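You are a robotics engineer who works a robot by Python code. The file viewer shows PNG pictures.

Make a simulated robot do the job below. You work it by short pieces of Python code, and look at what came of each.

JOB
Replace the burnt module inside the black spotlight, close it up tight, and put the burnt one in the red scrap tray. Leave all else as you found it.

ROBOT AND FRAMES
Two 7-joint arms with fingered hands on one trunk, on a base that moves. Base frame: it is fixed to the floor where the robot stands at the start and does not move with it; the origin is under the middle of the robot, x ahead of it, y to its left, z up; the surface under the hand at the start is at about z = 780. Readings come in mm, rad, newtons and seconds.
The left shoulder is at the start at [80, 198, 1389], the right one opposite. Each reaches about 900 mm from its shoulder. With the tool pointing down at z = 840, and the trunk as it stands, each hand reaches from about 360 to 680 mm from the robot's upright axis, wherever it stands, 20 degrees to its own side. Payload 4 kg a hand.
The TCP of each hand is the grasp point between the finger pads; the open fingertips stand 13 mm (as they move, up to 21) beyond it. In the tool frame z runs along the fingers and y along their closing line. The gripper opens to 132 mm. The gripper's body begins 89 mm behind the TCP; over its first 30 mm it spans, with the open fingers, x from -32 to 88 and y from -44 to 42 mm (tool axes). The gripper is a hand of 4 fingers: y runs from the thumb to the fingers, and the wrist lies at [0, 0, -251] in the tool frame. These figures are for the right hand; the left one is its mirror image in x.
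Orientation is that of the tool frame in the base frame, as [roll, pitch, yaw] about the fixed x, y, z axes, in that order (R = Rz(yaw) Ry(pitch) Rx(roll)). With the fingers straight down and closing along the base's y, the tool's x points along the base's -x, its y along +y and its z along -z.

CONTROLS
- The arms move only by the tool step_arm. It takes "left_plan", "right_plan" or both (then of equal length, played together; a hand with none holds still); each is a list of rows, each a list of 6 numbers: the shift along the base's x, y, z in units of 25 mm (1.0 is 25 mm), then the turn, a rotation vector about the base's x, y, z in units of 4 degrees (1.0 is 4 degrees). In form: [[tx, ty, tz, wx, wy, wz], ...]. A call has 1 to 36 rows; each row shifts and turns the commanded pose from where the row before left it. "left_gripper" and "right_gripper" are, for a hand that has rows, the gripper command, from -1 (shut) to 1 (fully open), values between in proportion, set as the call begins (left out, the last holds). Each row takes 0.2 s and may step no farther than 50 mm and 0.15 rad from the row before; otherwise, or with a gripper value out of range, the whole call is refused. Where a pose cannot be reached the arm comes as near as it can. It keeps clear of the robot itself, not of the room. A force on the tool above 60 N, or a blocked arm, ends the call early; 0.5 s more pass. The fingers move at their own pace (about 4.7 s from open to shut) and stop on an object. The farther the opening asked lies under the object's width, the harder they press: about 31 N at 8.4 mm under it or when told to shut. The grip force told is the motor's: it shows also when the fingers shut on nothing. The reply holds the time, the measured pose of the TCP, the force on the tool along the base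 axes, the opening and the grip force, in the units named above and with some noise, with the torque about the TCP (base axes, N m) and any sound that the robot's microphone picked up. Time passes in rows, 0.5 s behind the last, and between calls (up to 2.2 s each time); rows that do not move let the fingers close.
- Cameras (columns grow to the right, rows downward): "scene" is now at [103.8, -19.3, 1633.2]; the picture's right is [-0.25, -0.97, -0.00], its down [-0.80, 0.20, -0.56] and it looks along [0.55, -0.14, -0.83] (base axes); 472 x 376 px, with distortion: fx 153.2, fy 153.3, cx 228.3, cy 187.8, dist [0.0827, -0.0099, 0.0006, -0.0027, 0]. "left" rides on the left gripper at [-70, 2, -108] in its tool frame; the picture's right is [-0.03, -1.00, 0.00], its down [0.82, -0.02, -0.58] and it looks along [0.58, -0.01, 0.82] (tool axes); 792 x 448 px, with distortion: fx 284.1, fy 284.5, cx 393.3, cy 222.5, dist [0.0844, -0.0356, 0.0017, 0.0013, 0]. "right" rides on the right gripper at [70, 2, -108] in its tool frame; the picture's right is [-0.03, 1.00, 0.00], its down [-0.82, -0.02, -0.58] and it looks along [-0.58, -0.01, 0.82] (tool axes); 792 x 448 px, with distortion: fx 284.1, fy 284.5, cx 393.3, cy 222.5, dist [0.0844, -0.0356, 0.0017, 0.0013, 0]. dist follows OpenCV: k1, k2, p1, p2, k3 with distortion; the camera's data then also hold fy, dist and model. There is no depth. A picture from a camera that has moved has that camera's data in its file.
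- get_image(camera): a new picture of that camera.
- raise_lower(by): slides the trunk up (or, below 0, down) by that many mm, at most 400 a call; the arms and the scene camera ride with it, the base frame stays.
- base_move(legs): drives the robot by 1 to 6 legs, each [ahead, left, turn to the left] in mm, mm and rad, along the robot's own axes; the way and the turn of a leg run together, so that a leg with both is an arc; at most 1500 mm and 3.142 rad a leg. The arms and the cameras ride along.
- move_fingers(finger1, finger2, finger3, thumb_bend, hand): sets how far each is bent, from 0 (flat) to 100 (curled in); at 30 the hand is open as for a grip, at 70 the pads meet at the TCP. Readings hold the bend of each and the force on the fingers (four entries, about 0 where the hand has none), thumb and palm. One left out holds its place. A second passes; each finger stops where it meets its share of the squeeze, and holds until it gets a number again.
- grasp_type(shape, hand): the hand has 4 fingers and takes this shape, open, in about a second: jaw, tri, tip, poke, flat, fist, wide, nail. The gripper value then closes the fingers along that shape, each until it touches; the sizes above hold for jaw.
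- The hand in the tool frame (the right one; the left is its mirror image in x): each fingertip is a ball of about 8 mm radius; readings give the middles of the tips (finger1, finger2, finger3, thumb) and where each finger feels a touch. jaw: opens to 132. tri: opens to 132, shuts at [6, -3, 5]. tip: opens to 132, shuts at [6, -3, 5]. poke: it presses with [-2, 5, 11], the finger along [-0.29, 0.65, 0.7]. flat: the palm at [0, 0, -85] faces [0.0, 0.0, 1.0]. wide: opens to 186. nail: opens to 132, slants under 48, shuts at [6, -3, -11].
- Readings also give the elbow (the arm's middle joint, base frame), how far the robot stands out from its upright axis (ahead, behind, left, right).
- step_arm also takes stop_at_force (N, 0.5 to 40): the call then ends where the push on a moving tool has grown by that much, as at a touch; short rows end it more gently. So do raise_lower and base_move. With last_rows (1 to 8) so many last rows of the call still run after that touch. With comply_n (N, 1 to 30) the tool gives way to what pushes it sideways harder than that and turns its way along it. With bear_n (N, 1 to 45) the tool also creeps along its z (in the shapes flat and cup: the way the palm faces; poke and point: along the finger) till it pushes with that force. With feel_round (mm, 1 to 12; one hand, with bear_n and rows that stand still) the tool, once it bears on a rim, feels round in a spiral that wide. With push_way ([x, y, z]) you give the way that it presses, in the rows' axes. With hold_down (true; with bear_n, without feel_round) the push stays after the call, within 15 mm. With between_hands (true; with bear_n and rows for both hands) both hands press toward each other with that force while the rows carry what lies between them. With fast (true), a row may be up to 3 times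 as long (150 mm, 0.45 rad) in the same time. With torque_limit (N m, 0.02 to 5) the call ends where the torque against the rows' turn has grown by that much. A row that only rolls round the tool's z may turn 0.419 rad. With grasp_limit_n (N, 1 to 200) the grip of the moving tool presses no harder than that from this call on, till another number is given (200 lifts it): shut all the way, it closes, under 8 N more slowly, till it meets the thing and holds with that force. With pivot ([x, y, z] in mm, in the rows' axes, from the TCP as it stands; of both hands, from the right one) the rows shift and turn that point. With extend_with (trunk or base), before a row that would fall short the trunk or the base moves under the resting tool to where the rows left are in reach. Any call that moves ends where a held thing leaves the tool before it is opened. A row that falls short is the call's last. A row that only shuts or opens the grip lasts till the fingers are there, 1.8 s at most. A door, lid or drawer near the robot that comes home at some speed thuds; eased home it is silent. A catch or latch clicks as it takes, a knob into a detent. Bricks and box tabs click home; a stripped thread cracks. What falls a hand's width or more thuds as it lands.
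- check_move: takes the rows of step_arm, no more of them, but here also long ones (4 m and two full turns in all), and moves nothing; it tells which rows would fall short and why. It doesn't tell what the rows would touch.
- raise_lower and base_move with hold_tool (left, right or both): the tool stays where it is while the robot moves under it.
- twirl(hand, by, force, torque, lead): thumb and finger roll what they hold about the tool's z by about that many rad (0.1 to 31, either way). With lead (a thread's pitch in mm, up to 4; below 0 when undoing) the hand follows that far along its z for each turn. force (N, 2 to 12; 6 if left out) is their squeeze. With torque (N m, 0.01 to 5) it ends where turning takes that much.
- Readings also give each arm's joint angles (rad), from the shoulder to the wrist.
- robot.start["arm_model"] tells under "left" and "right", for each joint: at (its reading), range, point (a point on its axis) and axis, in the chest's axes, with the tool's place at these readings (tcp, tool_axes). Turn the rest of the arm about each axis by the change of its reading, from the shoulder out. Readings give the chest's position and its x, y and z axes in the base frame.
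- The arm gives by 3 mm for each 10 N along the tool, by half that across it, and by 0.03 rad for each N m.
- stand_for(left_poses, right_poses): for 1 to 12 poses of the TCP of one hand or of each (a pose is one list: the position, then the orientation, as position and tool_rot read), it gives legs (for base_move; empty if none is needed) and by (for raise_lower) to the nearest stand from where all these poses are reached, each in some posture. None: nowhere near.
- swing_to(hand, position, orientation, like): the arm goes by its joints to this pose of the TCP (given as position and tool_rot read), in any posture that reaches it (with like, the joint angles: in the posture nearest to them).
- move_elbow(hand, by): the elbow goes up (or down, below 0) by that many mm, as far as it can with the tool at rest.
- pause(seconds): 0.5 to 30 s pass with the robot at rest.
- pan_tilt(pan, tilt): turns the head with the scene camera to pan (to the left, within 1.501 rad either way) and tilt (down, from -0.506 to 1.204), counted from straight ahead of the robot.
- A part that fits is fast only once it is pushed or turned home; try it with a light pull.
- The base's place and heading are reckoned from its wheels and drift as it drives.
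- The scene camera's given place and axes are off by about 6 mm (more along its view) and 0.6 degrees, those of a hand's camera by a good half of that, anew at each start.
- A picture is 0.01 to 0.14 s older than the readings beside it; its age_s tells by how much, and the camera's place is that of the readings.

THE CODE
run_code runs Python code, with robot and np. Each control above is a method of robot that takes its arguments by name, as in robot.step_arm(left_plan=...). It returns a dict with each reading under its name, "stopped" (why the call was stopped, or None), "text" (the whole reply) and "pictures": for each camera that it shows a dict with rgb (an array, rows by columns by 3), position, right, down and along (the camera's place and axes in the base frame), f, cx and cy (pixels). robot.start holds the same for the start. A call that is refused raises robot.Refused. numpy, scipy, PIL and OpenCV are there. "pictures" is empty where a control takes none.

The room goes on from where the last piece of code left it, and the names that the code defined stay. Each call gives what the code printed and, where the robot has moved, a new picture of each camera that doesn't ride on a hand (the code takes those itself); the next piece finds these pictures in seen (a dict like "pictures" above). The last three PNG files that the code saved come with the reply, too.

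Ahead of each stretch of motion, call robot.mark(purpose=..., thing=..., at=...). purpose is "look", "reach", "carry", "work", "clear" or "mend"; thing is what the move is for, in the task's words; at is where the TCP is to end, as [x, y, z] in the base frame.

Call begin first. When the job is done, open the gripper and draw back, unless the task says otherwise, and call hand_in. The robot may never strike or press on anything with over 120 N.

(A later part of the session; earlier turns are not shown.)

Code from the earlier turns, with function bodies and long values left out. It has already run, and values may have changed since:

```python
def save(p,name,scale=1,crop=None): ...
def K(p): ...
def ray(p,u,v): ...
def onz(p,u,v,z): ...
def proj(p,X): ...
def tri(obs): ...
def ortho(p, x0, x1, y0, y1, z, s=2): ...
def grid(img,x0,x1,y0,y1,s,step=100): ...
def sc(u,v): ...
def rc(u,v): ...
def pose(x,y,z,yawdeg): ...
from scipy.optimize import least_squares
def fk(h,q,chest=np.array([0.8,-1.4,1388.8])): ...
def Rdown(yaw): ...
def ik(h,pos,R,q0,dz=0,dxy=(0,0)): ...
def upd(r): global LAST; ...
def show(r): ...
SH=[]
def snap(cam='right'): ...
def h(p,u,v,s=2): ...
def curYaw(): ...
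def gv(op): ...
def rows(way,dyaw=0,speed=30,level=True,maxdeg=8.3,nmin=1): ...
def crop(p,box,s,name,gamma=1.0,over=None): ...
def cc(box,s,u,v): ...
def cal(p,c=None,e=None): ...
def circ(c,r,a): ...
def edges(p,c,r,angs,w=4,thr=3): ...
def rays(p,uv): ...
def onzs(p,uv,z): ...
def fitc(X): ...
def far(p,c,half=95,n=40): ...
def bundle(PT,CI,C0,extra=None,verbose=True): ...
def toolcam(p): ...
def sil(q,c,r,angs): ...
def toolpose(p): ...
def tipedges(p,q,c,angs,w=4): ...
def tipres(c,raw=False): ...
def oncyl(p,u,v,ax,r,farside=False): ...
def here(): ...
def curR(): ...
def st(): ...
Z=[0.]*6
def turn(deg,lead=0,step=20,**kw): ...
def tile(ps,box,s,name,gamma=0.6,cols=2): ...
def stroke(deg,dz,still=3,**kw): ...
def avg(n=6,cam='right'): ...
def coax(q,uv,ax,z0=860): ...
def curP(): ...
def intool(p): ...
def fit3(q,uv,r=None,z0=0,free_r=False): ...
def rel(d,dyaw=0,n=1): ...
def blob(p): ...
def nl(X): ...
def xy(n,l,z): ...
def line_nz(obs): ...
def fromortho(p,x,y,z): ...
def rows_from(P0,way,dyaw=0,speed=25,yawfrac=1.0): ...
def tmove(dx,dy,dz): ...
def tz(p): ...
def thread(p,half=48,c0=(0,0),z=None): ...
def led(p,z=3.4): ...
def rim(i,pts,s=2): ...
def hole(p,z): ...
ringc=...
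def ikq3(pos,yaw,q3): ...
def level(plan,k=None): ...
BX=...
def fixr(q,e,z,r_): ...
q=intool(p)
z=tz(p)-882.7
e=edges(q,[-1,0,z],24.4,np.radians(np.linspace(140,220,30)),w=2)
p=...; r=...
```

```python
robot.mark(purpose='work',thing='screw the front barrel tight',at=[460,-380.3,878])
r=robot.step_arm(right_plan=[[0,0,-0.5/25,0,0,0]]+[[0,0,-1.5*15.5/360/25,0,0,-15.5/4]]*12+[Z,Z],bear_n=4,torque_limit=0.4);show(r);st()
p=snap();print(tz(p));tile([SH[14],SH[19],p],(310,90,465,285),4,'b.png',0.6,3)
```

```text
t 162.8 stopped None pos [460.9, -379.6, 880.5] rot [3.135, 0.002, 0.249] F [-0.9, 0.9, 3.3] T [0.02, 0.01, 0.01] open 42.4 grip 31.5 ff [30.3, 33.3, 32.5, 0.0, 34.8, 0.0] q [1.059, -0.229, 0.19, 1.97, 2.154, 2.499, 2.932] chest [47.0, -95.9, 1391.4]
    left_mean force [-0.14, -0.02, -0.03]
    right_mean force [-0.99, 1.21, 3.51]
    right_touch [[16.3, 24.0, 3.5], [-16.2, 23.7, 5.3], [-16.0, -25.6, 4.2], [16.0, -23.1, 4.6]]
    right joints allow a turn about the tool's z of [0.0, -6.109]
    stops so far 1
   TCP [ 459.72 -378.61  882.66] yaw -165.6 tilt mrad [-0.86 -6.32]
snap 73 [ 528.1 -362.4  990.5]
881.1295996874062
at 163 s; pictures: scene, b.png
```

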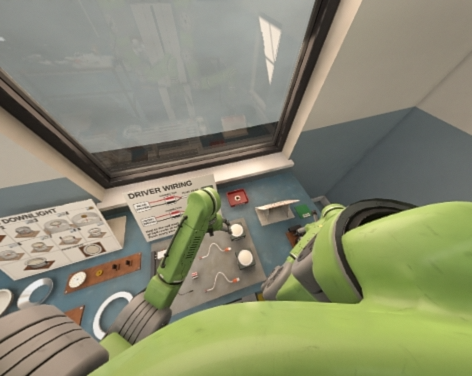

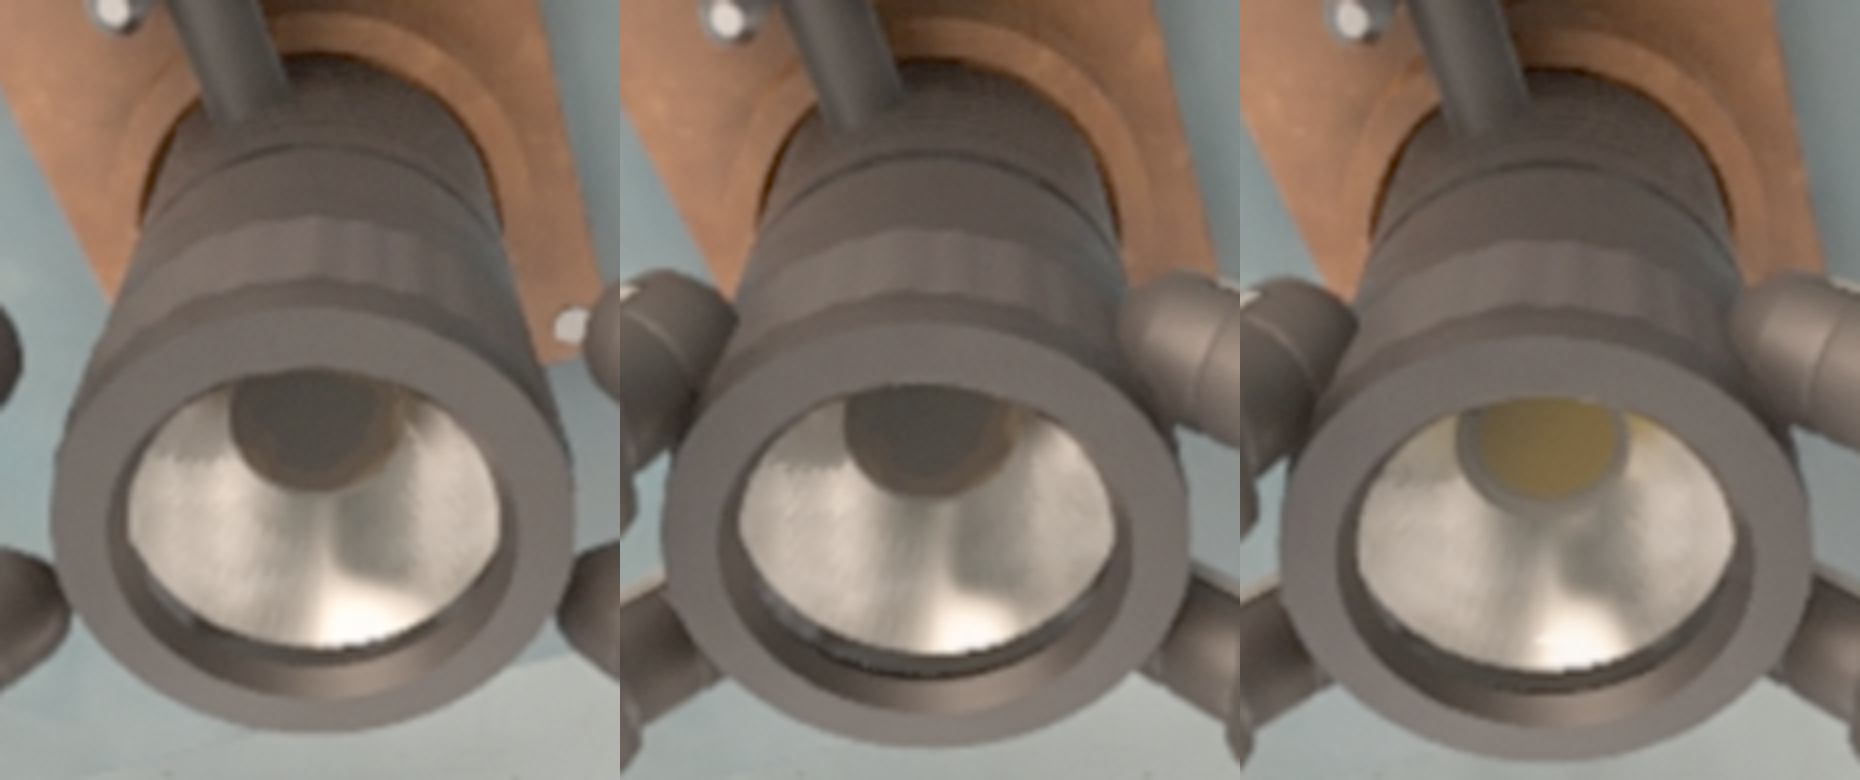

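```python
def regrip(deg,d=(0,0,1.2)):
    n=int(np.ceil(abs(deg)/23))
    r=robot.step_arm(right_plan=rel(d)+[Z,Z]+[[0,0,0,0,0,deg/n/4]]*n,right_gripper=gv(61));show(r);st();snap()
    if r['stopped']: return r
    r=robot.step_arm(right_plan=[Z],right_gripper=-1);show(r);st();snap();return r
def screw(deg,tl,step=19,bear=4):
    n=int(np.ceil(deg/step));a=deg/n
    r=robot.step_arm(right_plan=[[0,0,(-1.5*a/360-(0.8 if i==0 else 0))/25,0,0,-a/4] for i in range(n)]+[Z,Z],bear_n=bear,torque_limit=tl);show(r);st();snap();print(tz(SH[-1]));return r
r=regrip(339,(-0.3,0.3,1.2))
if not r['stopped']:
    r=screw(339,0.4)
tile([SH[11],SH[15],SH[-1]],(310,90,465,285),4,'b.png',0.6,3)
```

```text
t 166.9 stopped None pos [459.5, -380.2, 880.7] rot [3.14, 0.002, -0.112] F [-0.6, 0.6, -0.7] T [0.01, 0.0, 0.05] open 61.0 grip 0.0 ff [0.0, 0.0, 0.1, 0.1, 0.0, 0.0] q [1.063, -0.654, 0.965, 1.456, 2.361, 2.203, -2.786] chest [47.2, -96.3, 1391.4]
    right joints allow a turn about the tool's z of [5.934, -0.349]
    stops so far 1
   TCP [ 458.56 -379.42  882.11] yaw 173.6 tilt mrad [-1.81 -1.78]
snap 74 [ 528.1 -389.   990. ]
t 169.2 stopped None pos [459.7, -380.3, 880.0] rot [3.139, 0.003, -0.117] F [-0.1, 0.1, 0.1] T [0.04, 0.04, 0.05] open 41.5 grip 30.8 ff [28.5, 29.4, 27.2, 0.0, 28.4, 0.0] q [1.063, -0.654, 0.963, 1.456, 2.361, 2.203, -2.784] chest [46.5, -96.7, 1391.0]
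    left_mean force [-0.05, 0.29, -0.11]
    right_mean force [-0.19, 0.38, 0.18]
    right_touch [[15.8, 25.1, 5.2], [-16.8, 24.2, 4.7], [-16.6, -22.9, 4.7], [16.8, -23.5, 4.2]]
    right joints allow a turn about the tool's z of [5.934, -0.349]
    stops so far 1
   TCP [ 458.82 -378.88  879.16] yaw 173.3 tilt mrad [-5.47 -1.93]
snap 75 [ 528.7 -388.8  986.8]
t 173.7 stopped None pos [459.1, -380.0, 877.7] rot [3.139, 0.001, 0.248] F [-0.4, 1.3, 4.7] T [0.07, 0.02, 0.0] open 41.5 grip 31.3 ff [31.1, 31.4, 30.6, 0.0, 33.3, 0.0] q [1.063, -0.237, 0.195, 1.963, 2.173, 2.477, 2.948] chest [46.6, -94.9, 1390.3]
    left_mean force [0.09, 0.02, -0.26]
    right_mean force [-0.34, 1.38, 4.17]
    right_touch [[15.2, 25.3, 4.5], [-15.8, 24.8, 5.1], [-16.0, -23.6, 4.3], [17.2, -22.8, 3.4]]
    right joints allow a turn about the tool's z of [0.0, -6.109]
    stops so far 1
   TCP [ 458.85 -378.91  877.91] yaw -165.7 tilt mrad [ 0.66 -3.27]
snap 76 [ 527.1 -363.2  985.9]
877.3529526237044
at 174 s; pictures: scene, b.png
```

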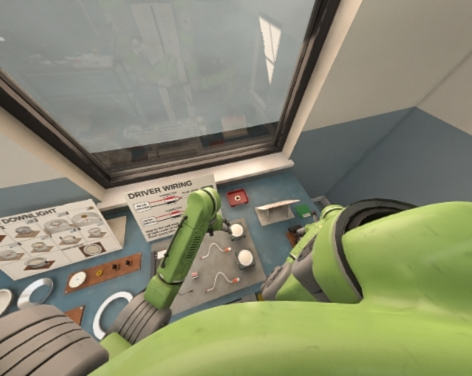

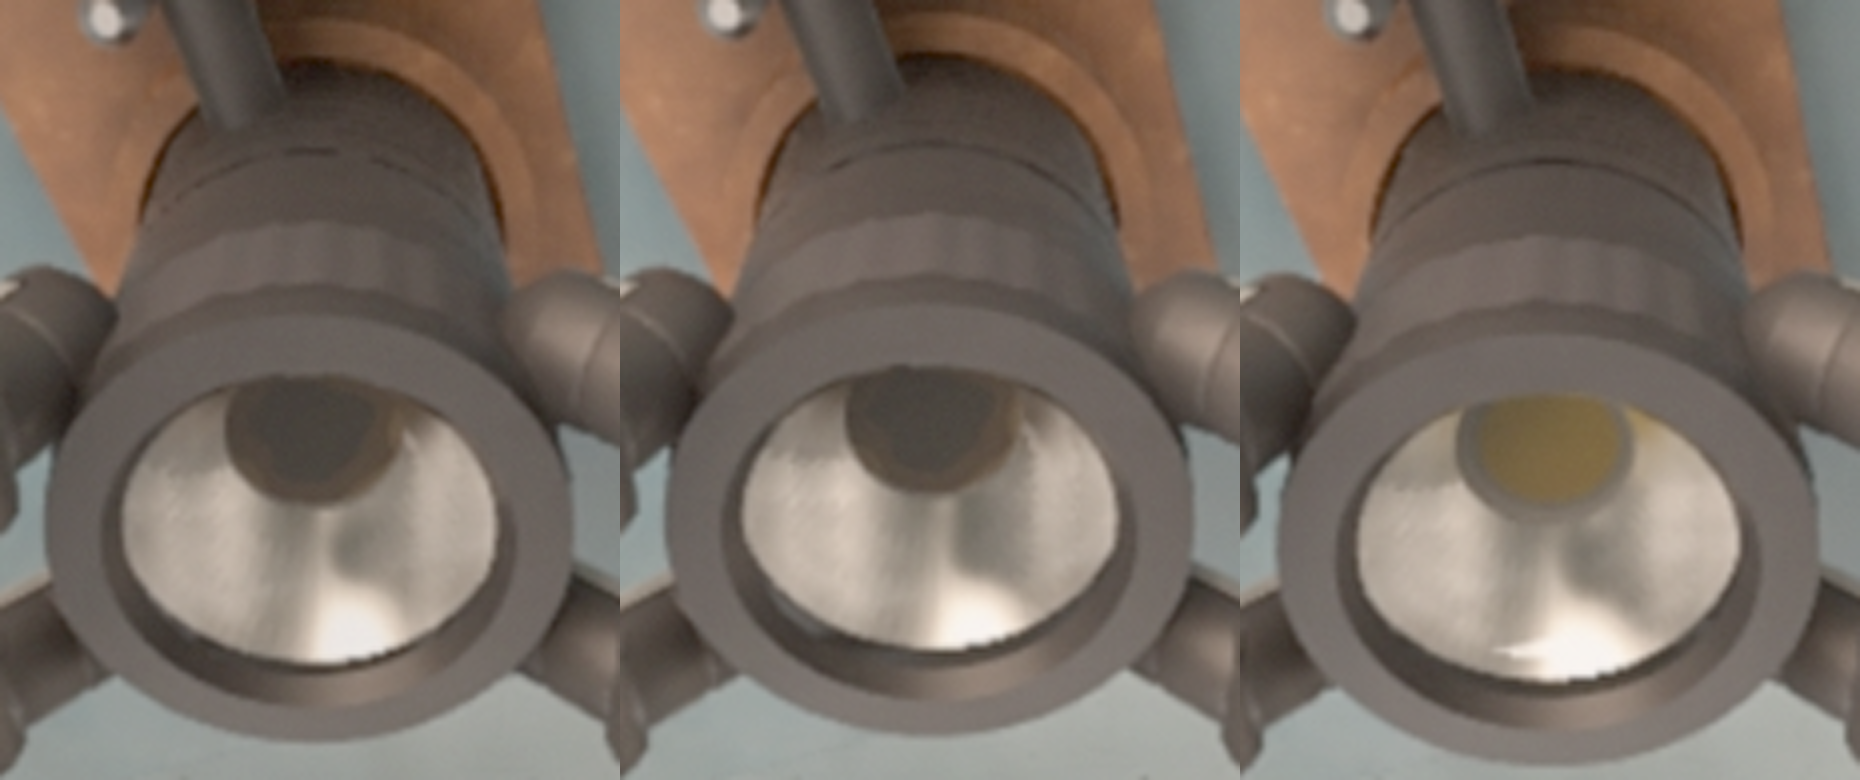

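```python
r=regrip(339,(-0.1,0.2,3.0))
if not r['stopped']:
    r=screw(339,0.4)
tile([SH[6],SH[11],SH[-1]],(310,90,465,285),4,'b.png',0.6,3)
```

```text
t 178.3 stopped None pos [460.6, -378.9, 879.5] rot [3.136, 0.002, -0.117] F [-0.1, 0.3, 0.0] T [0.03, -0.03, 0.01] open 61.2 grip 0.0 ff [0.1, 0.0, 0.0, 0.1, 0.1, 0.0] q [1.056, -0.66, 0.967, 1.452, 2.365, 2.189, -2.766] chest [47.6, -95.0, 1390.7]
    right joints allow a turn about the tool's z of [5.934, -0.349]
    stops so far 1
   TCP [ 457.93 -378.77  879.75] yaw 173.3 tilt mrad [-1.65 -6.52]
snap 77 [ 527.4 -388.2  987.7]
t 180.3 stopped None pos [459.9, -380.0, 877.2] rot [3.136, 0.002, -0.117] F [0.1, 0.9, -1.5] T [0.04, -0.02, 0.01] open 41.4 grip 30.9 ff [30.7, 30.2, 29.2, 0.0, 30.1, 0.0] q [1.058, -0.66, 0.965, 1.45, 2.365, 2.187, -2.768] chest [48.0, -96.0, 1389.8]
    left_mean force [-0.16, -0.09, -0.05]
    right_mean force [-0.26, 0.28, -0.11]
    right_touch [[15.6, 24.8, 4.2], [-16.6, 24.0, 4.3], [-15.2, -22.6, 4.6], [17.3, -24.1, 3.9]]
    right joints allow a turn about the tool's z of [5.934, -0.349]
    stops so far 1
   TCP [ 457.35 -379.88  877.99] yaw 173.3 tilt mrad [-5.09 -6.27]
snap 78 [ 527.2 -389.3  985.7]
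t 184.8 stopped None pos [459.5, -380.7, 876.1] rot [3.134, -0.003, 0.245] F [-0.8, 2.5, 4.0] T [0.0, 0.01, 0.0] open 41.5 grip 31.3 ff [31.1, 31.1, 30.3, 0.0, 31.6, 0.0] q [1.063, -0.246, 0.208, 1.95, 2.19, 2.454, 2.967] chest [47.9, -95.9, 1391.7]
    left_mean force [-0.01, -0.12, -0.05]
    right_mean force [-1.22, 1.38, 3.64]
    right_touch [[16.0, 24.8, 4.2], [-16.0, 24.4, 4.4], [-16.0, -23.8, 3.4], [17.2, -24.5, 3.9]]
    right joints allow a turn about the tool's z of [0.0, -6.109]
    stops so far 1
   TCP [ 458.25 -377.61  875.21] yaw -165.7 tilt mrad [ 0.78 -3.85]
snap 79 [ 526.5 -361.9  983.2]
875.2032261986789
at 185 s; pictures: scene, b.png
```

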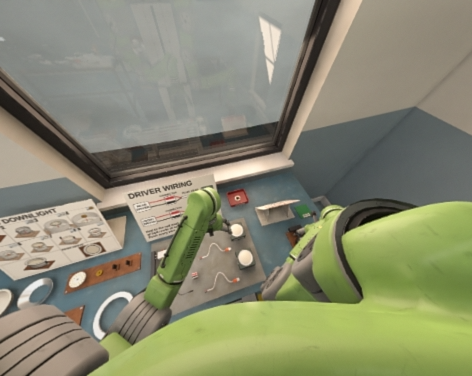

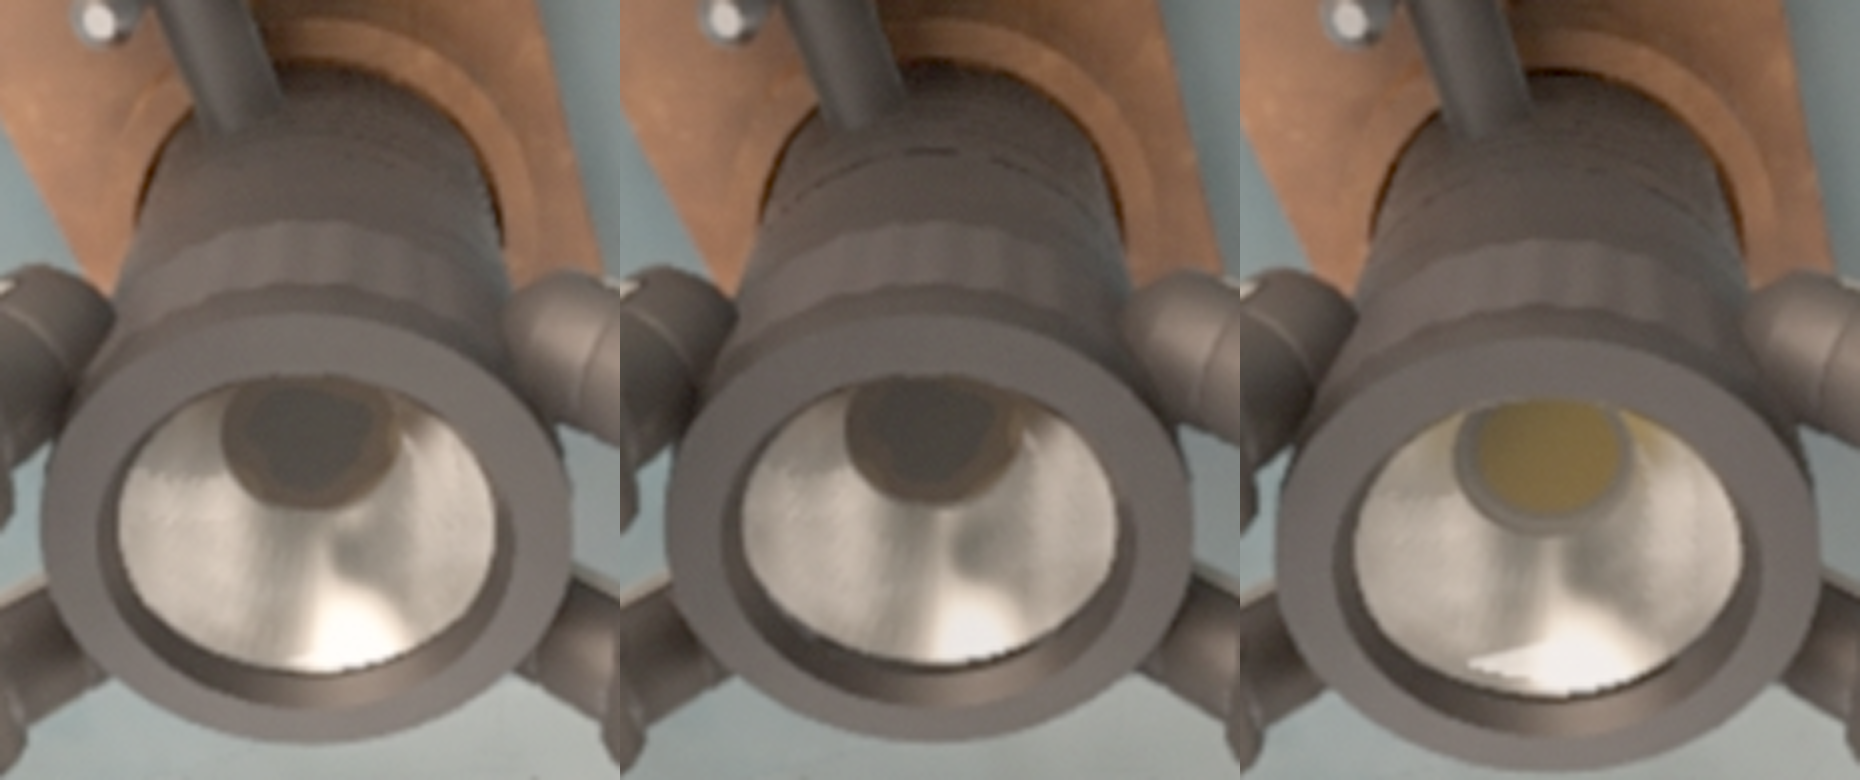

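```python
r=regrip(290,(-0.3,0.2,4.5))
if not r['stopped']:
    r=screw(130,0.25,step=13)
if not r['stopped']:
    r=screw(150,0.3,step=5)
print(r['text'].splitlines()[-3:])
tile([SH[7],SH[-1]],(310,90,465,285),5,'b.png',0.6,2);save(SH[-1],'a.png',1.5)
```

```text
t 188.5 stopped None pos [460.3, -378.7, 877.5] rot [3.134, 0.002, -0.967] F [0.0, -0.1, -0.1] T [-0.02, 0.01, 0.01] open 61.7 grip 0.0 ff [0.1, 0.1, 0.0, 0.1, 0.0, 0.0] q [1.056, -0.6, 0.866, 1.522, 2.332, 2.244, -1.951] chest [48.3, -96.4, 1391.7]
    right joints allow a turn about the tool's z of [5.061, -1.222]
    stops so far 1
   TCP [ 458.77 -378.36  879.32] yaw 124.7 tilt mrad [-6.97 -2.49]
snap 80 [ 497.7 -436.8  987.2]
t 189.8 stopped None pos [458.6, -379.0, 876.1] rot [3.136, 0.001, -0.969] F [-0.2, 0.4, 1.0] T [-0.01, -0.01, 0.04] open 42.2 grip 30.9 ff [28.0, 27.1, 26.6, 0.0, 26.3, 0.0] q [1.059, -0.599, 0.86, 1.524, 2.337, 2.239, -1.948] chest [47.7, -96.9, 1390.8]
    left_mean force [-0.04, 0.12, 0.05]
    right_mean force [0.16, 0.09, -0.11]
    right_touch [[15.7, 23.9, 5.0], [-15.8, 22.9, 4.2], [-16.8, -24.4, 4.7], [17.5, -23.9, 3.8]]
    right joints allow a turn about the tool's z of [5.061, -1.222]
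    stops so far 1
   TCP [ 458.93 -378.55  877.66] yaw 124.6 tilt mrad [-4.32 -0.02]
snap 81 [ 497.5 -437.3  985.5]
t 192.8 stopped None pos [460.4, -380.2, 875.8] rot [3.138, 0.001, 3.043] F [3.7, 0.7, 3.4] T [0.01, -0.05, -0.04] open 42.3 grip 31.0 ff [29.6, 31.5, 29.6, 0.1, 30.9, 0.1] q [1.066, -0.426, 0.552, 1.733, 2.262, 2.361, 0.237] chest [47.9, -96.5, 1390.8]
    left_mean force [0.09, 0.02, -0.19]
    right_mean force [2.92, 0.64, 3.87]
    right_touch [[16.6, 23.7, 3.7], [-15.8, 23.1, 4.5], [-16.3, -23.4, 3.3], [16.6, -23.4, 3.5]]
    right joints allow a turn about the tool's z of [2.793, -3.316]
    stops so far 1
   TCP [ 459.79 -379.36  877.  ] yaw -5.7 tilt mrad [2.11 5.1 ]
snap 82 [ 390.1 -371.   984.9]
875.9513136585867
t 198.0 stopped stopped in row 19 (right hand): the torque grew by the amount asked; the commanded pose is now the measured one pos [459.5, -381.2, 874.8] rot [3.137, -0.005, 1.487] F [0.5, 1.3, 2.8] T [0.02, -0.04, 0.19] open 42.2 grip 31.1 ff [31.5, 31.0, 31.2, 0.0, 32.0, 0.0] q [1.07, -0.321, 0.353, 1.862, 2.224, 2.421, 1.745] chest [46.8, -95.6, 1390.9]
    right_touch [[16.1, 24.2, 3.9], [-16.4, 23.5, 3.9], [-15.3, -23.1, 4.3], [16.1, -24.1, 3.5]]
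    right joints allow a turn about the tool's z of [1.222, -4.887]
    stops so far 1
    stopped in row 19 (right hand) the torque grew by the amount asked; the commanded pose is now the measured one
   TCP [ 458.68 -380.18  875.58] yaw -94.6 tilt mrad [4.62 1.23]
snap 83 [ 465.8 -310.7  983.7]
874.7401806113355
['head pan, tilt: [-0.248, 0.972]', 'stops so far: 1', 'stopped in row 19 (right hand): the torque grew by the amount asked; the commanded pose is now the measured one']
at 198 s; pictures: scene, b.png, a.png
```

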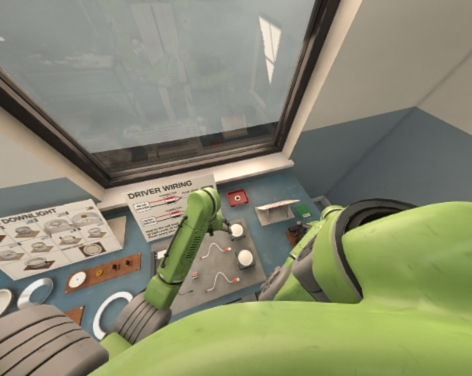

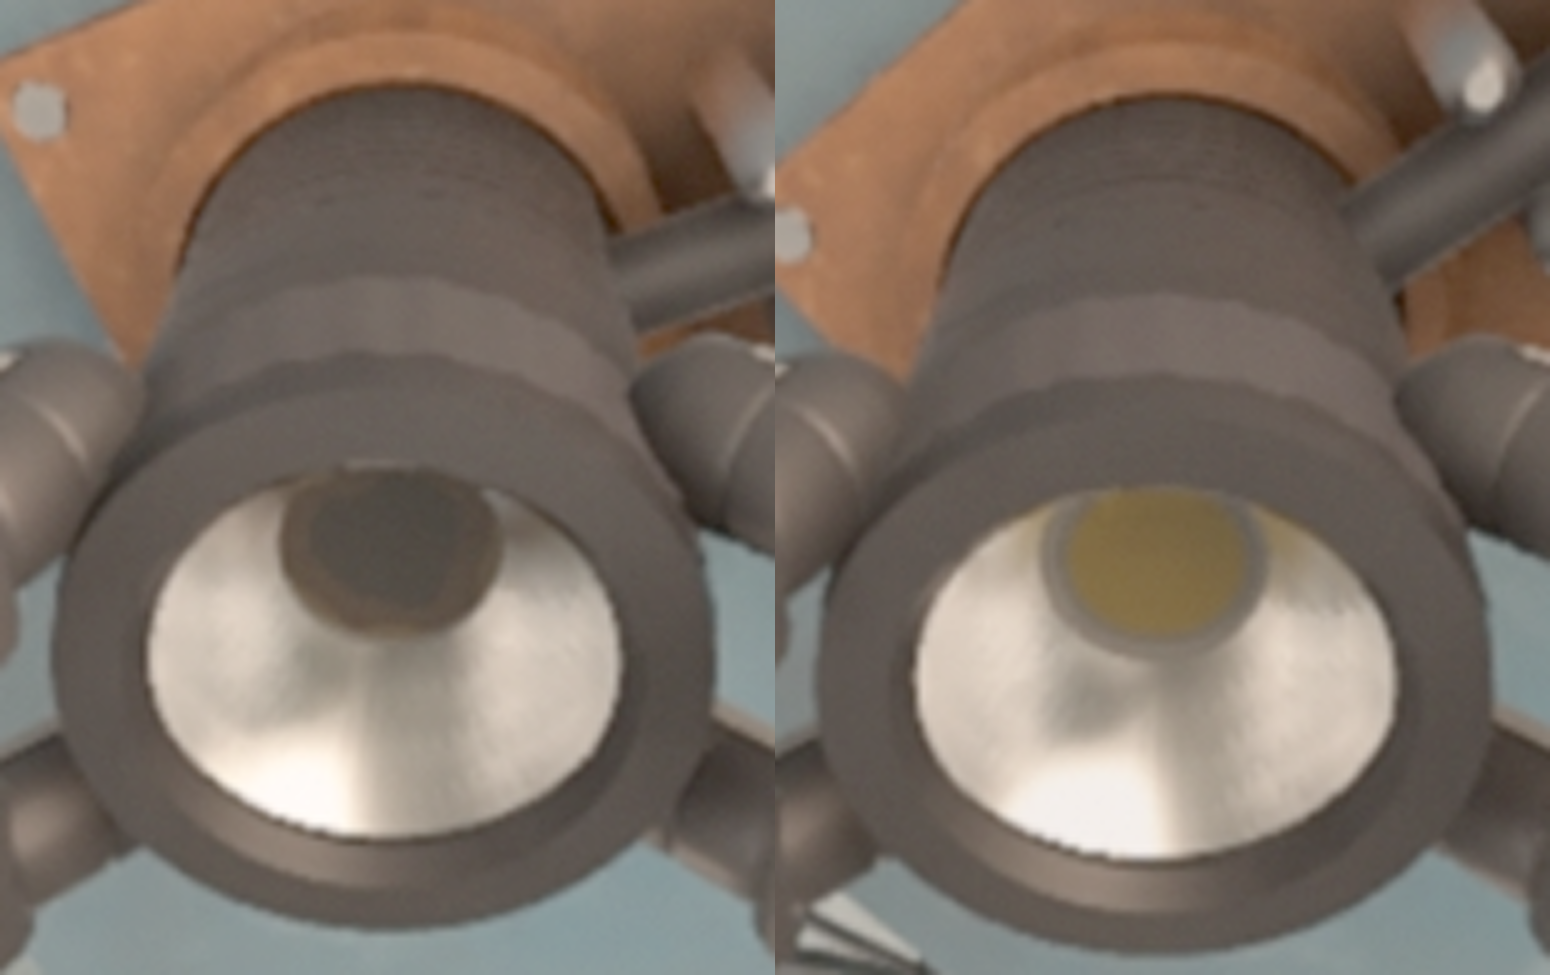

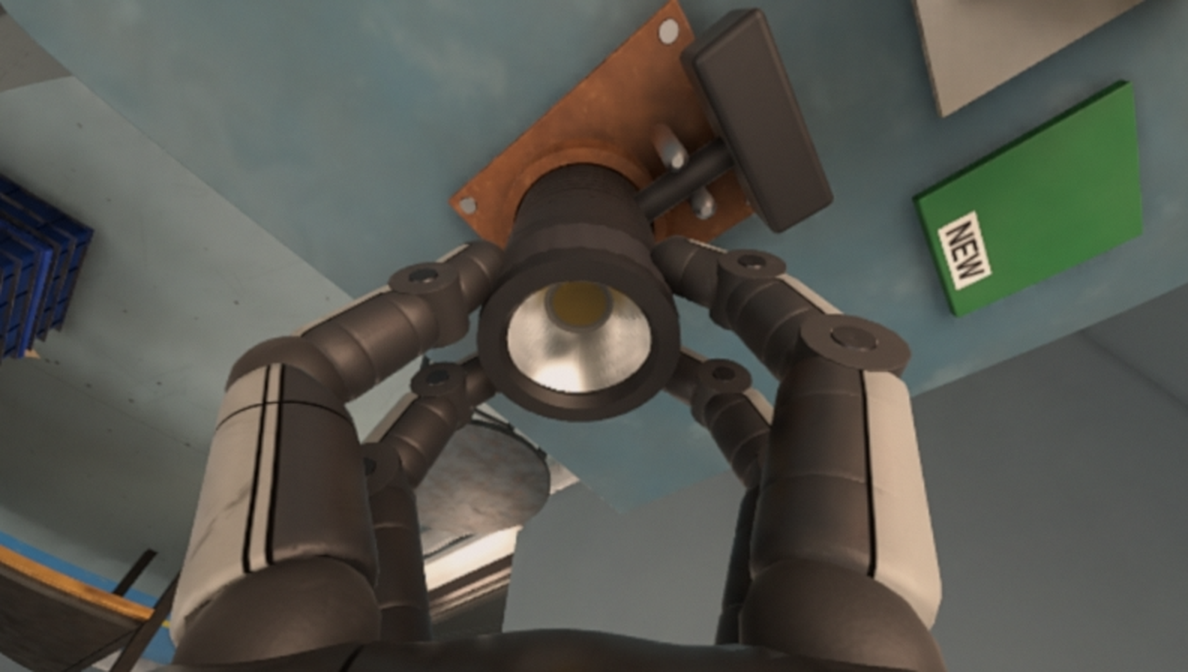

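```python
for k in range(4):
    r=robot.step_arm(right_plan=[[0,0,0,0,0,-1.0/4]]*2,torque_limit=0.5);show(r);st()
    if r['stopped'] or r['right_torque'][2]>0.5: break
p=snap();tile([SH[83],p],(310,90,465,285),5,'b.png',0.6,2)
```

```text
t 198.9 stopped None pos [459.4, -381.1, 874.8] rot [3.136, -0.001, 1.463] F [-0.4, 0.7, 1.3] T [-0.03, 0.0, 0.65] open 42.2 grip 31.5 ff [33.7, 30.2, 33.0, 0.0, 31.5, 0.1] q [1.066, -0.319, 0.347, 1.866, 2.222, 2.419, 1.775] chest [46.6, -96.6, 1389.9]
    right_touch [[16.2, 24.5, 3.2], [-16.6, 23.4, 4.3], [-15.7, -23.6, 3.7], [16.2, -23.9, 4.0]]
    right joints allow a turn about the tool's z of [1.222, -5.061]
    stops so far 1
   TCP [ 457.94 -380.28  876.48] yaw -96.2 tilt mrad [ 5.43 -1.94]
snap 84 [ 466.9 -310.7  984.4]
at 199 s; pictures: scene, b.png
```

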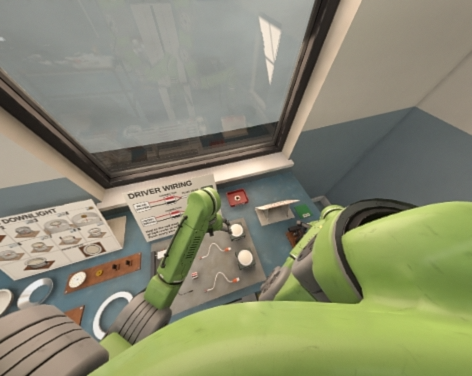

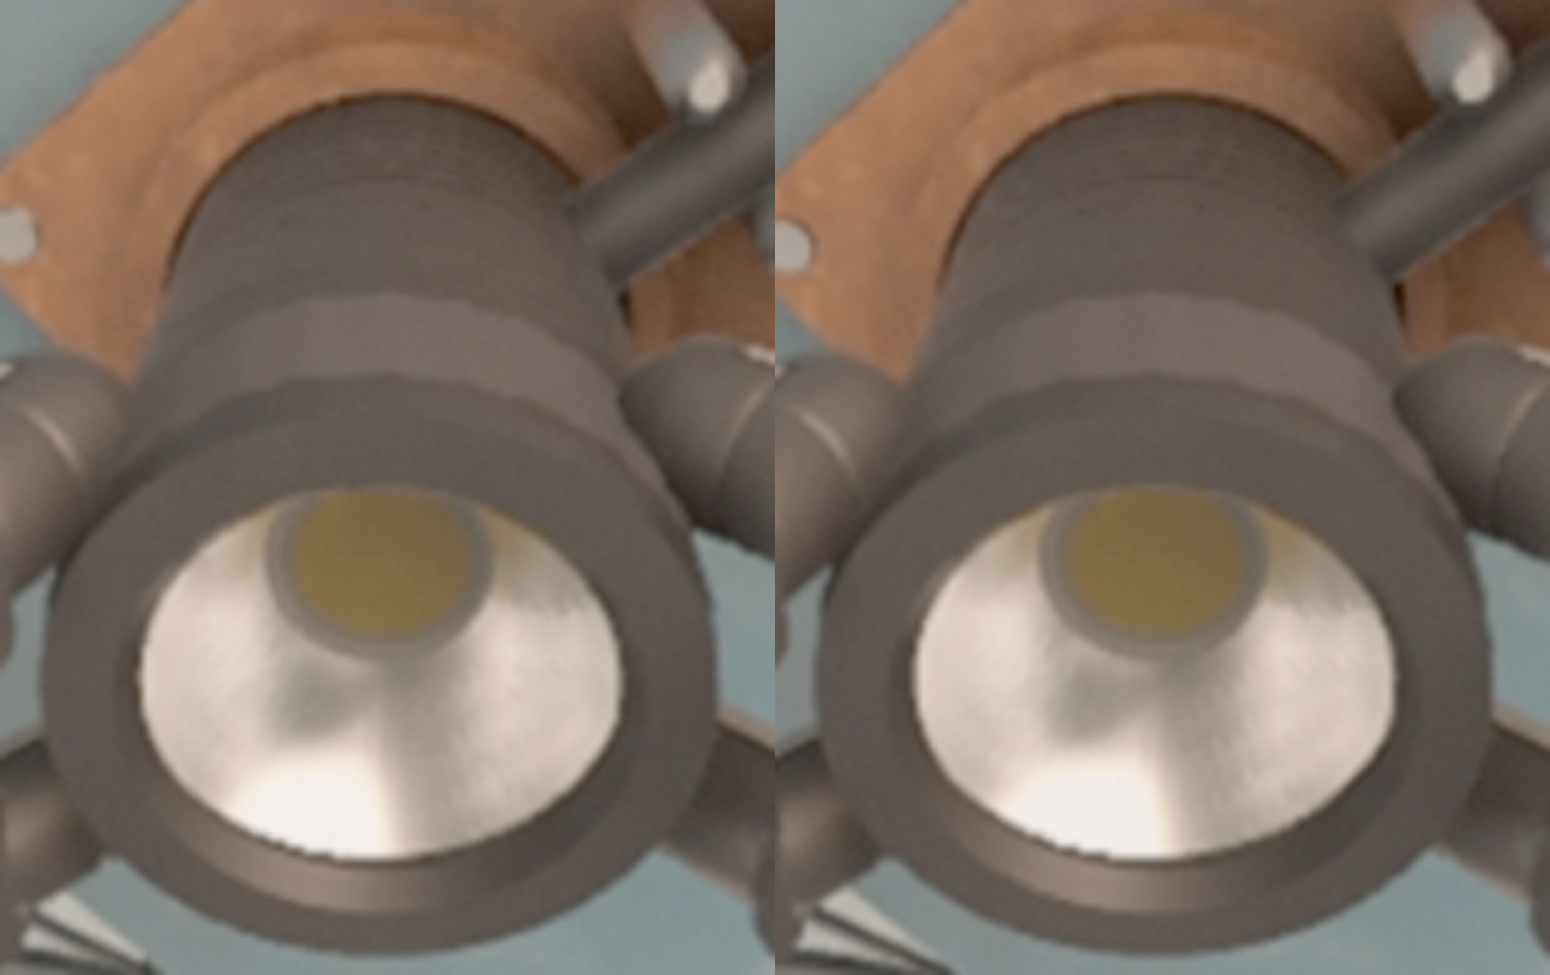

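```python
r=robot.step_arm(right_plan=[[0,0,0,0,0,-0.95/4]]*2+[Z,Z],torque_limit=0.6);show(r);st()
p=snap();tile([SH[84],p],(310,90,465,285),5,'b.png',0.6,2)
print([l for l in r['text'].splitlines() if not l.startswith(('left','right'))])
```

```text
t 200.2 stopped None pos [459.4, -381.1, 874.8] rot [3.137, 0.0, 1.438] F [-0.8, 0.7, 1.9] T [0.02, -0.03, 0.93] open 42.5 grip 31.0 ff [38.0, 28.5, 34.6, 0.0, 31.5, 0.0] q [1.066, -0.319, 0.346, 1.868, 2.22, 2.421, 1.798] chest [47.0, -96.3, 1389.9]
    left_mean force [-0.15, -0.05, -0.15]
    right_mean force [0.03, 0.53, 1.73]
    right_touch [[16.1, 24.2, 4.3], [-15.2, 24.1, 3.9], [-16.5, -22.8, 3.9], [15.7, -24.1, 3.4]]
    right joints allow a turn about the tool's z of [1.222, -5.061]
    stops so far 1
   TCP [ 459.4  -379.28  876.19] yaw -97.5 tilt mrad [ 3.47 -0.34]
snap 85 [ 470.1 -310.1  984.2]
['t: 200.2', 'trunk travel left (down, up): [-800.0, 40.0]', 'robot x, y, heading: [45.9, -94.8, 0.51]', 'stands out: [412.0, 275.0, 352.0, 512.0]', 'chest position: [47.0, -96.3, 1389.9]', 'chest axes: [[0.8708, 0.4916, -0.0007], [-0.4916, 0.8708, 0.0004], [0.0008, 0.0, 1.0]]', 'head pan, tilt: [-0.248, 0.972]', 'stops so far: 1']
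at 200 s; pictures: scene, b.png
```

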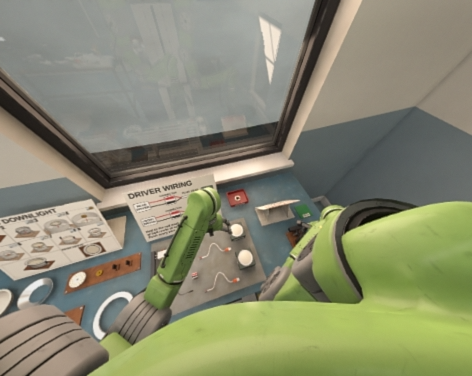

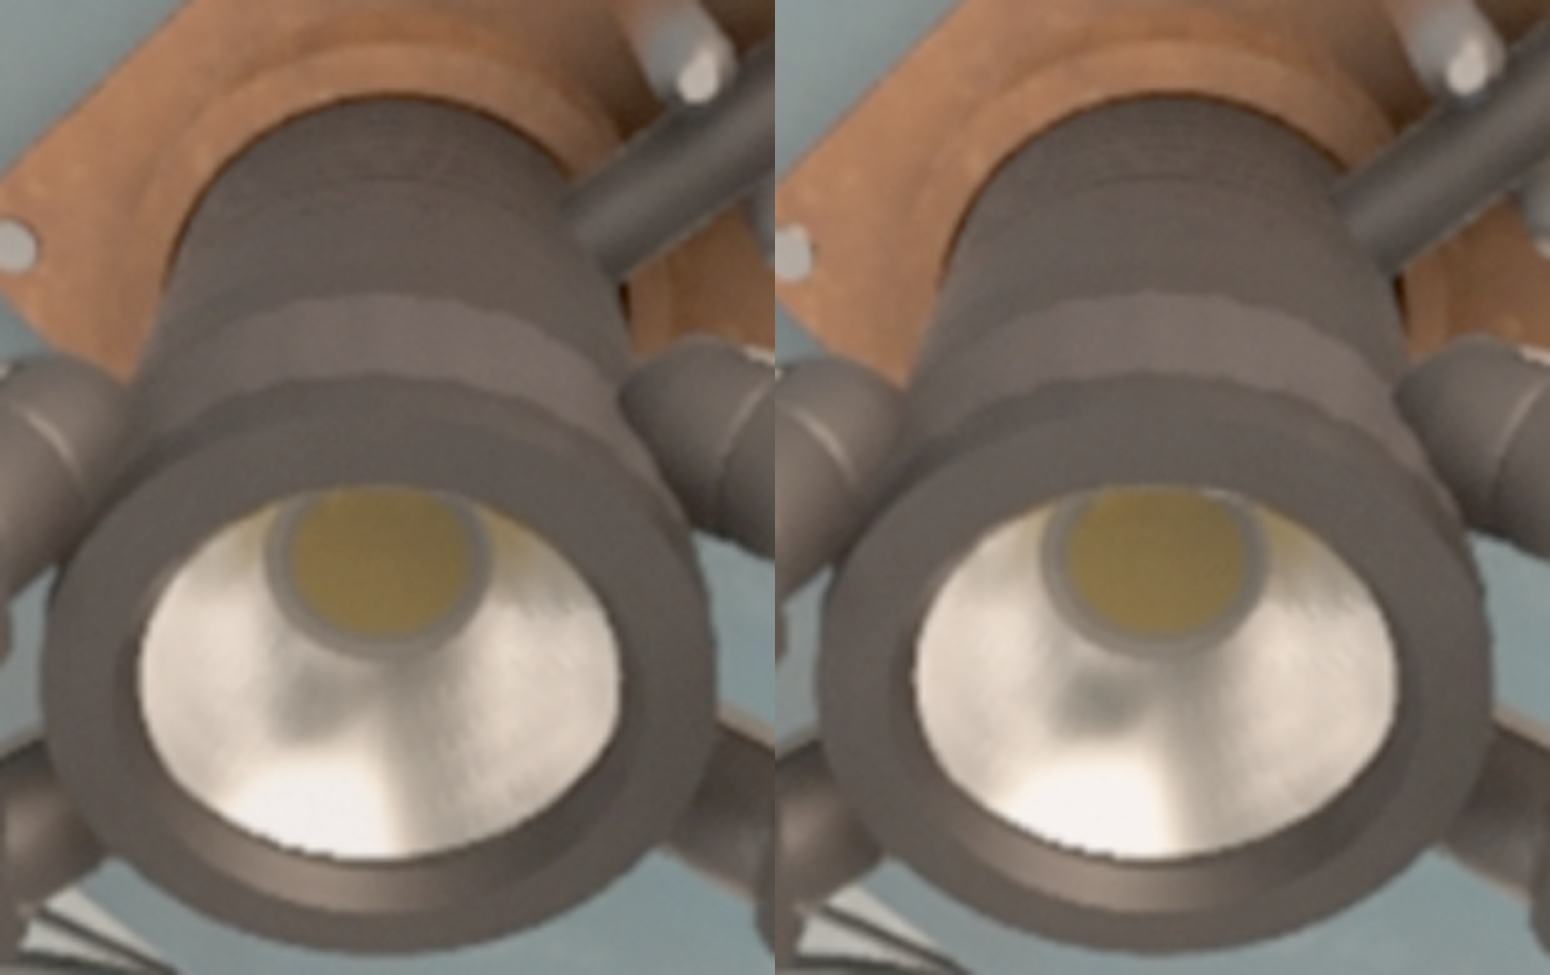

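```python
def gapm(i):
    p=SH[i];q=intool(p)
    z=-10.0 if i<60 else -12.3
    c0=[0.3,0.3]
    for w in (3,2):
        e=edges(q,[c0[0],c0[1],z],28.5,np.radians(np.r_[np.linspace(85,112,14),np.linspace(145,215,24),np.linspace(250,275,14)]),w=w);v,_=fit3(q,e,28.5,z);c0=v[:2];z=v[2]
    return v
def holeoff(i,g):
    v=gapm(i);q=intool(SH[i]);z=v[2]+24.6+g*1.5/360
    e=edges(q,[v[0],v[1],z],11.2,np.radians(np.linspace(80,280,50)),w=2.5)
    c_,res=fixr(q,e,z,11.2);R=toolpose(SH[i])[1];return c_-v[:2],R,res,v
ser={'off':[(5,0),(6,0),(7,90),(9,342),(10,342),(11,342),(13,684),(14,684),(15,684),(17,1026),(19,1026),(8,240),(12,532),(16,874)],
     'on':[(72,1080),(73,897),(74,897),(75,897),(76,558),(77,558),(78,558),(79,219),(80,219),(81,219),(82,89),(83,0),(84,0),(85,0)]}
for k,L in ser.items():
    A=[];b=[]
    for i,g in L:
        o,R,res,v=holeoff(i,g);print(k,i,g,o,res,v)
        A+= [[R[0,0],R[1,0],1,0],[R[0,1],R[1,1],0,1]];b+=list(o)
    s=least_squares(lambda x:np.array(A)@x-b,np.zeros(4),loss='soft_l1',f_scale=.1);print(k,s.x,'extra gap mm',s.x[2]/0.57)
```

```text
off 5 0 [-0.3  -0.13] 0.17 [ 0.45  0.58 -9.33]
off 6 0 [-0.12 -0.16] 0.16 [  0.87   0.26 -10.43]
off 7 90 [-0.2   0.01] 0.19 [  0.54   0.44 -10.19]
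off 9 342 [-0.29 -0.24] 0.15 [  0.68   0.41 -10.3 ]
off 10 342 [-0.36 -0.08] 0.1 [ 1.17  0.78 -8.86]
off 11 342 [-0.35 -0.05] 0.13 [  0.73   0.44 -10.  ]
off 13 684 [-0.16 -0.3 ] 0.14 [ 0.6   0.62 -9.95]
off 14 684 [-0.13 -0.07] 0.2 [ 1.1   0.86 -8.88]
off 15 684 [-0.28 -0.28] 0.18 [ 1.32  0.48 -9.45]
off 17 1026 [-0.1  -0.21] 0.18 [ 1.14  0.69 -9.21]
off 19 1026 [-0.2  -0.22] 0.16 [  0.1    0.17 -10.33]
off 8 240 [-0.72 -0.11] 0.06 [  0.77   0.25 -10.58]
off 12 532 [-0.44 -0.01] 0.12 [ 0.02  0.68 -9.76]
off 16 874 [ 1.1  -0.15] 0.15 [-2.39  0.56 -8.05]
off [ 0.07  0.09 -0.31 -0.09] extra gap mm -0.5453508435576384
on 72 1080 [-0.47  0.63] 0.17 [ -0.66   0.06 -11.74]
on 73 897 [-0.82 -0.9 ] 0.08 [ -0.45   0.05 -12.05]
on 74 897 [-1.4  -0.79] 0.13 [ -0.15   0.09 -12.14]
on 75 897 [-1.36 -0.89] 0.17 [  0.62   0.41 -13.03]
on 76 558 [-0.83 -0.91] 0.1 [  0.5    0.46 -13.59]
on 77 558 [-1.4  -0.92] 0.1 [  0.74   0.43 -12.23]
on 78 558 [ 0.5  -0.89] 0.16 [  0.54   0.58 -14.21]
on 79 219 [-1.22 -0.94] 0.09 [  0.6    0.42 -14.66]
on 80 219 [-1.6  -0.09] 0.09 [  0.9    0.06 -12.11]
on 81 219 [-1.19 -0.17] 0.17 [  0.92  -0.3  -13.09]
on 82 89 [-0.43  0.53] 0.09 [  0.73  -0.03 -13.56]
on 83 0 [-0.11 -0.63] 0.08 [  0.4    0.02 -13.23]
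on 84 0 [-0.2  -0.64] 0.09 [  0.64  -0.04 -13.44]
on 85 0 [-0.2  -0.63] 0.09 [  0.65   0.04 -13.34]
on [-0.42  0.69 -0.79 -0.16] extra gap mm -1.3783022263707916
at 200 s; pictures: none, as the robot has not moved
```

```python
robot.mark(purpose='clear',thing='closed spotlight',at=[455,-375,965])
r=robot.step_arm(right_plan=[Z]*4+[[0,0,.3,0,0,0],[0,0,.6,0,0,0],[0,0,.8,0,0,0],[-.1,.1,.8,0,0,0],[-.1,.1,.7,0,0,0],[0,0,.4,0,0,0]]+[Z]*3,right_gripper=1);show(r);st()
p=snap();p['rgb']=avg(5);save(p,'a.png',2)
pl=snap('left');pl['rgb']=avg(4,'left');tile([SH[1],pl],(0,0,792,448),1.5,'b.png',1.0,1)
s2=robot.get_image(camera='scene')['pictures']['scene'];s2['rgb']=avg(5,'scene');crop(s2,(190,160,340,280),8,'c.png')
```

```text
t 205.5 stopped None pos [455.3, -375.7, 963.6] rot [3.137, 0.001, 1.409] F [0.4, 0.4, -0.7] T [0.0, -0.02, -0.02] open 131.9 grip 0.1 ff [0.0, 0.1, 0.1, 0.0, 0.1, 0.1] q [1.061, -0.59, 0.915, 1.723, 1.915, 2.791, 1.527] chest [46.6, -96.3, 1394.9]
    left_mean force [0.18, -0.04, -0.08]
    right_mean force [0.07, -0.07, 0.06]
    right joints allow a turn about the tool's z of [1.396, -4.887]
    stops so far 1
   TCP [ 453.76 -376.01  963.83] yaw -99.2 tilt mrad [ 3.76 -1.19]
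snap 86 [ 466.5 -307.1 1071.8]
snap 87 [ 387.9   86.2 1122.6]
at 205 s; pictures: scene, a.png, b.png, c.png
```

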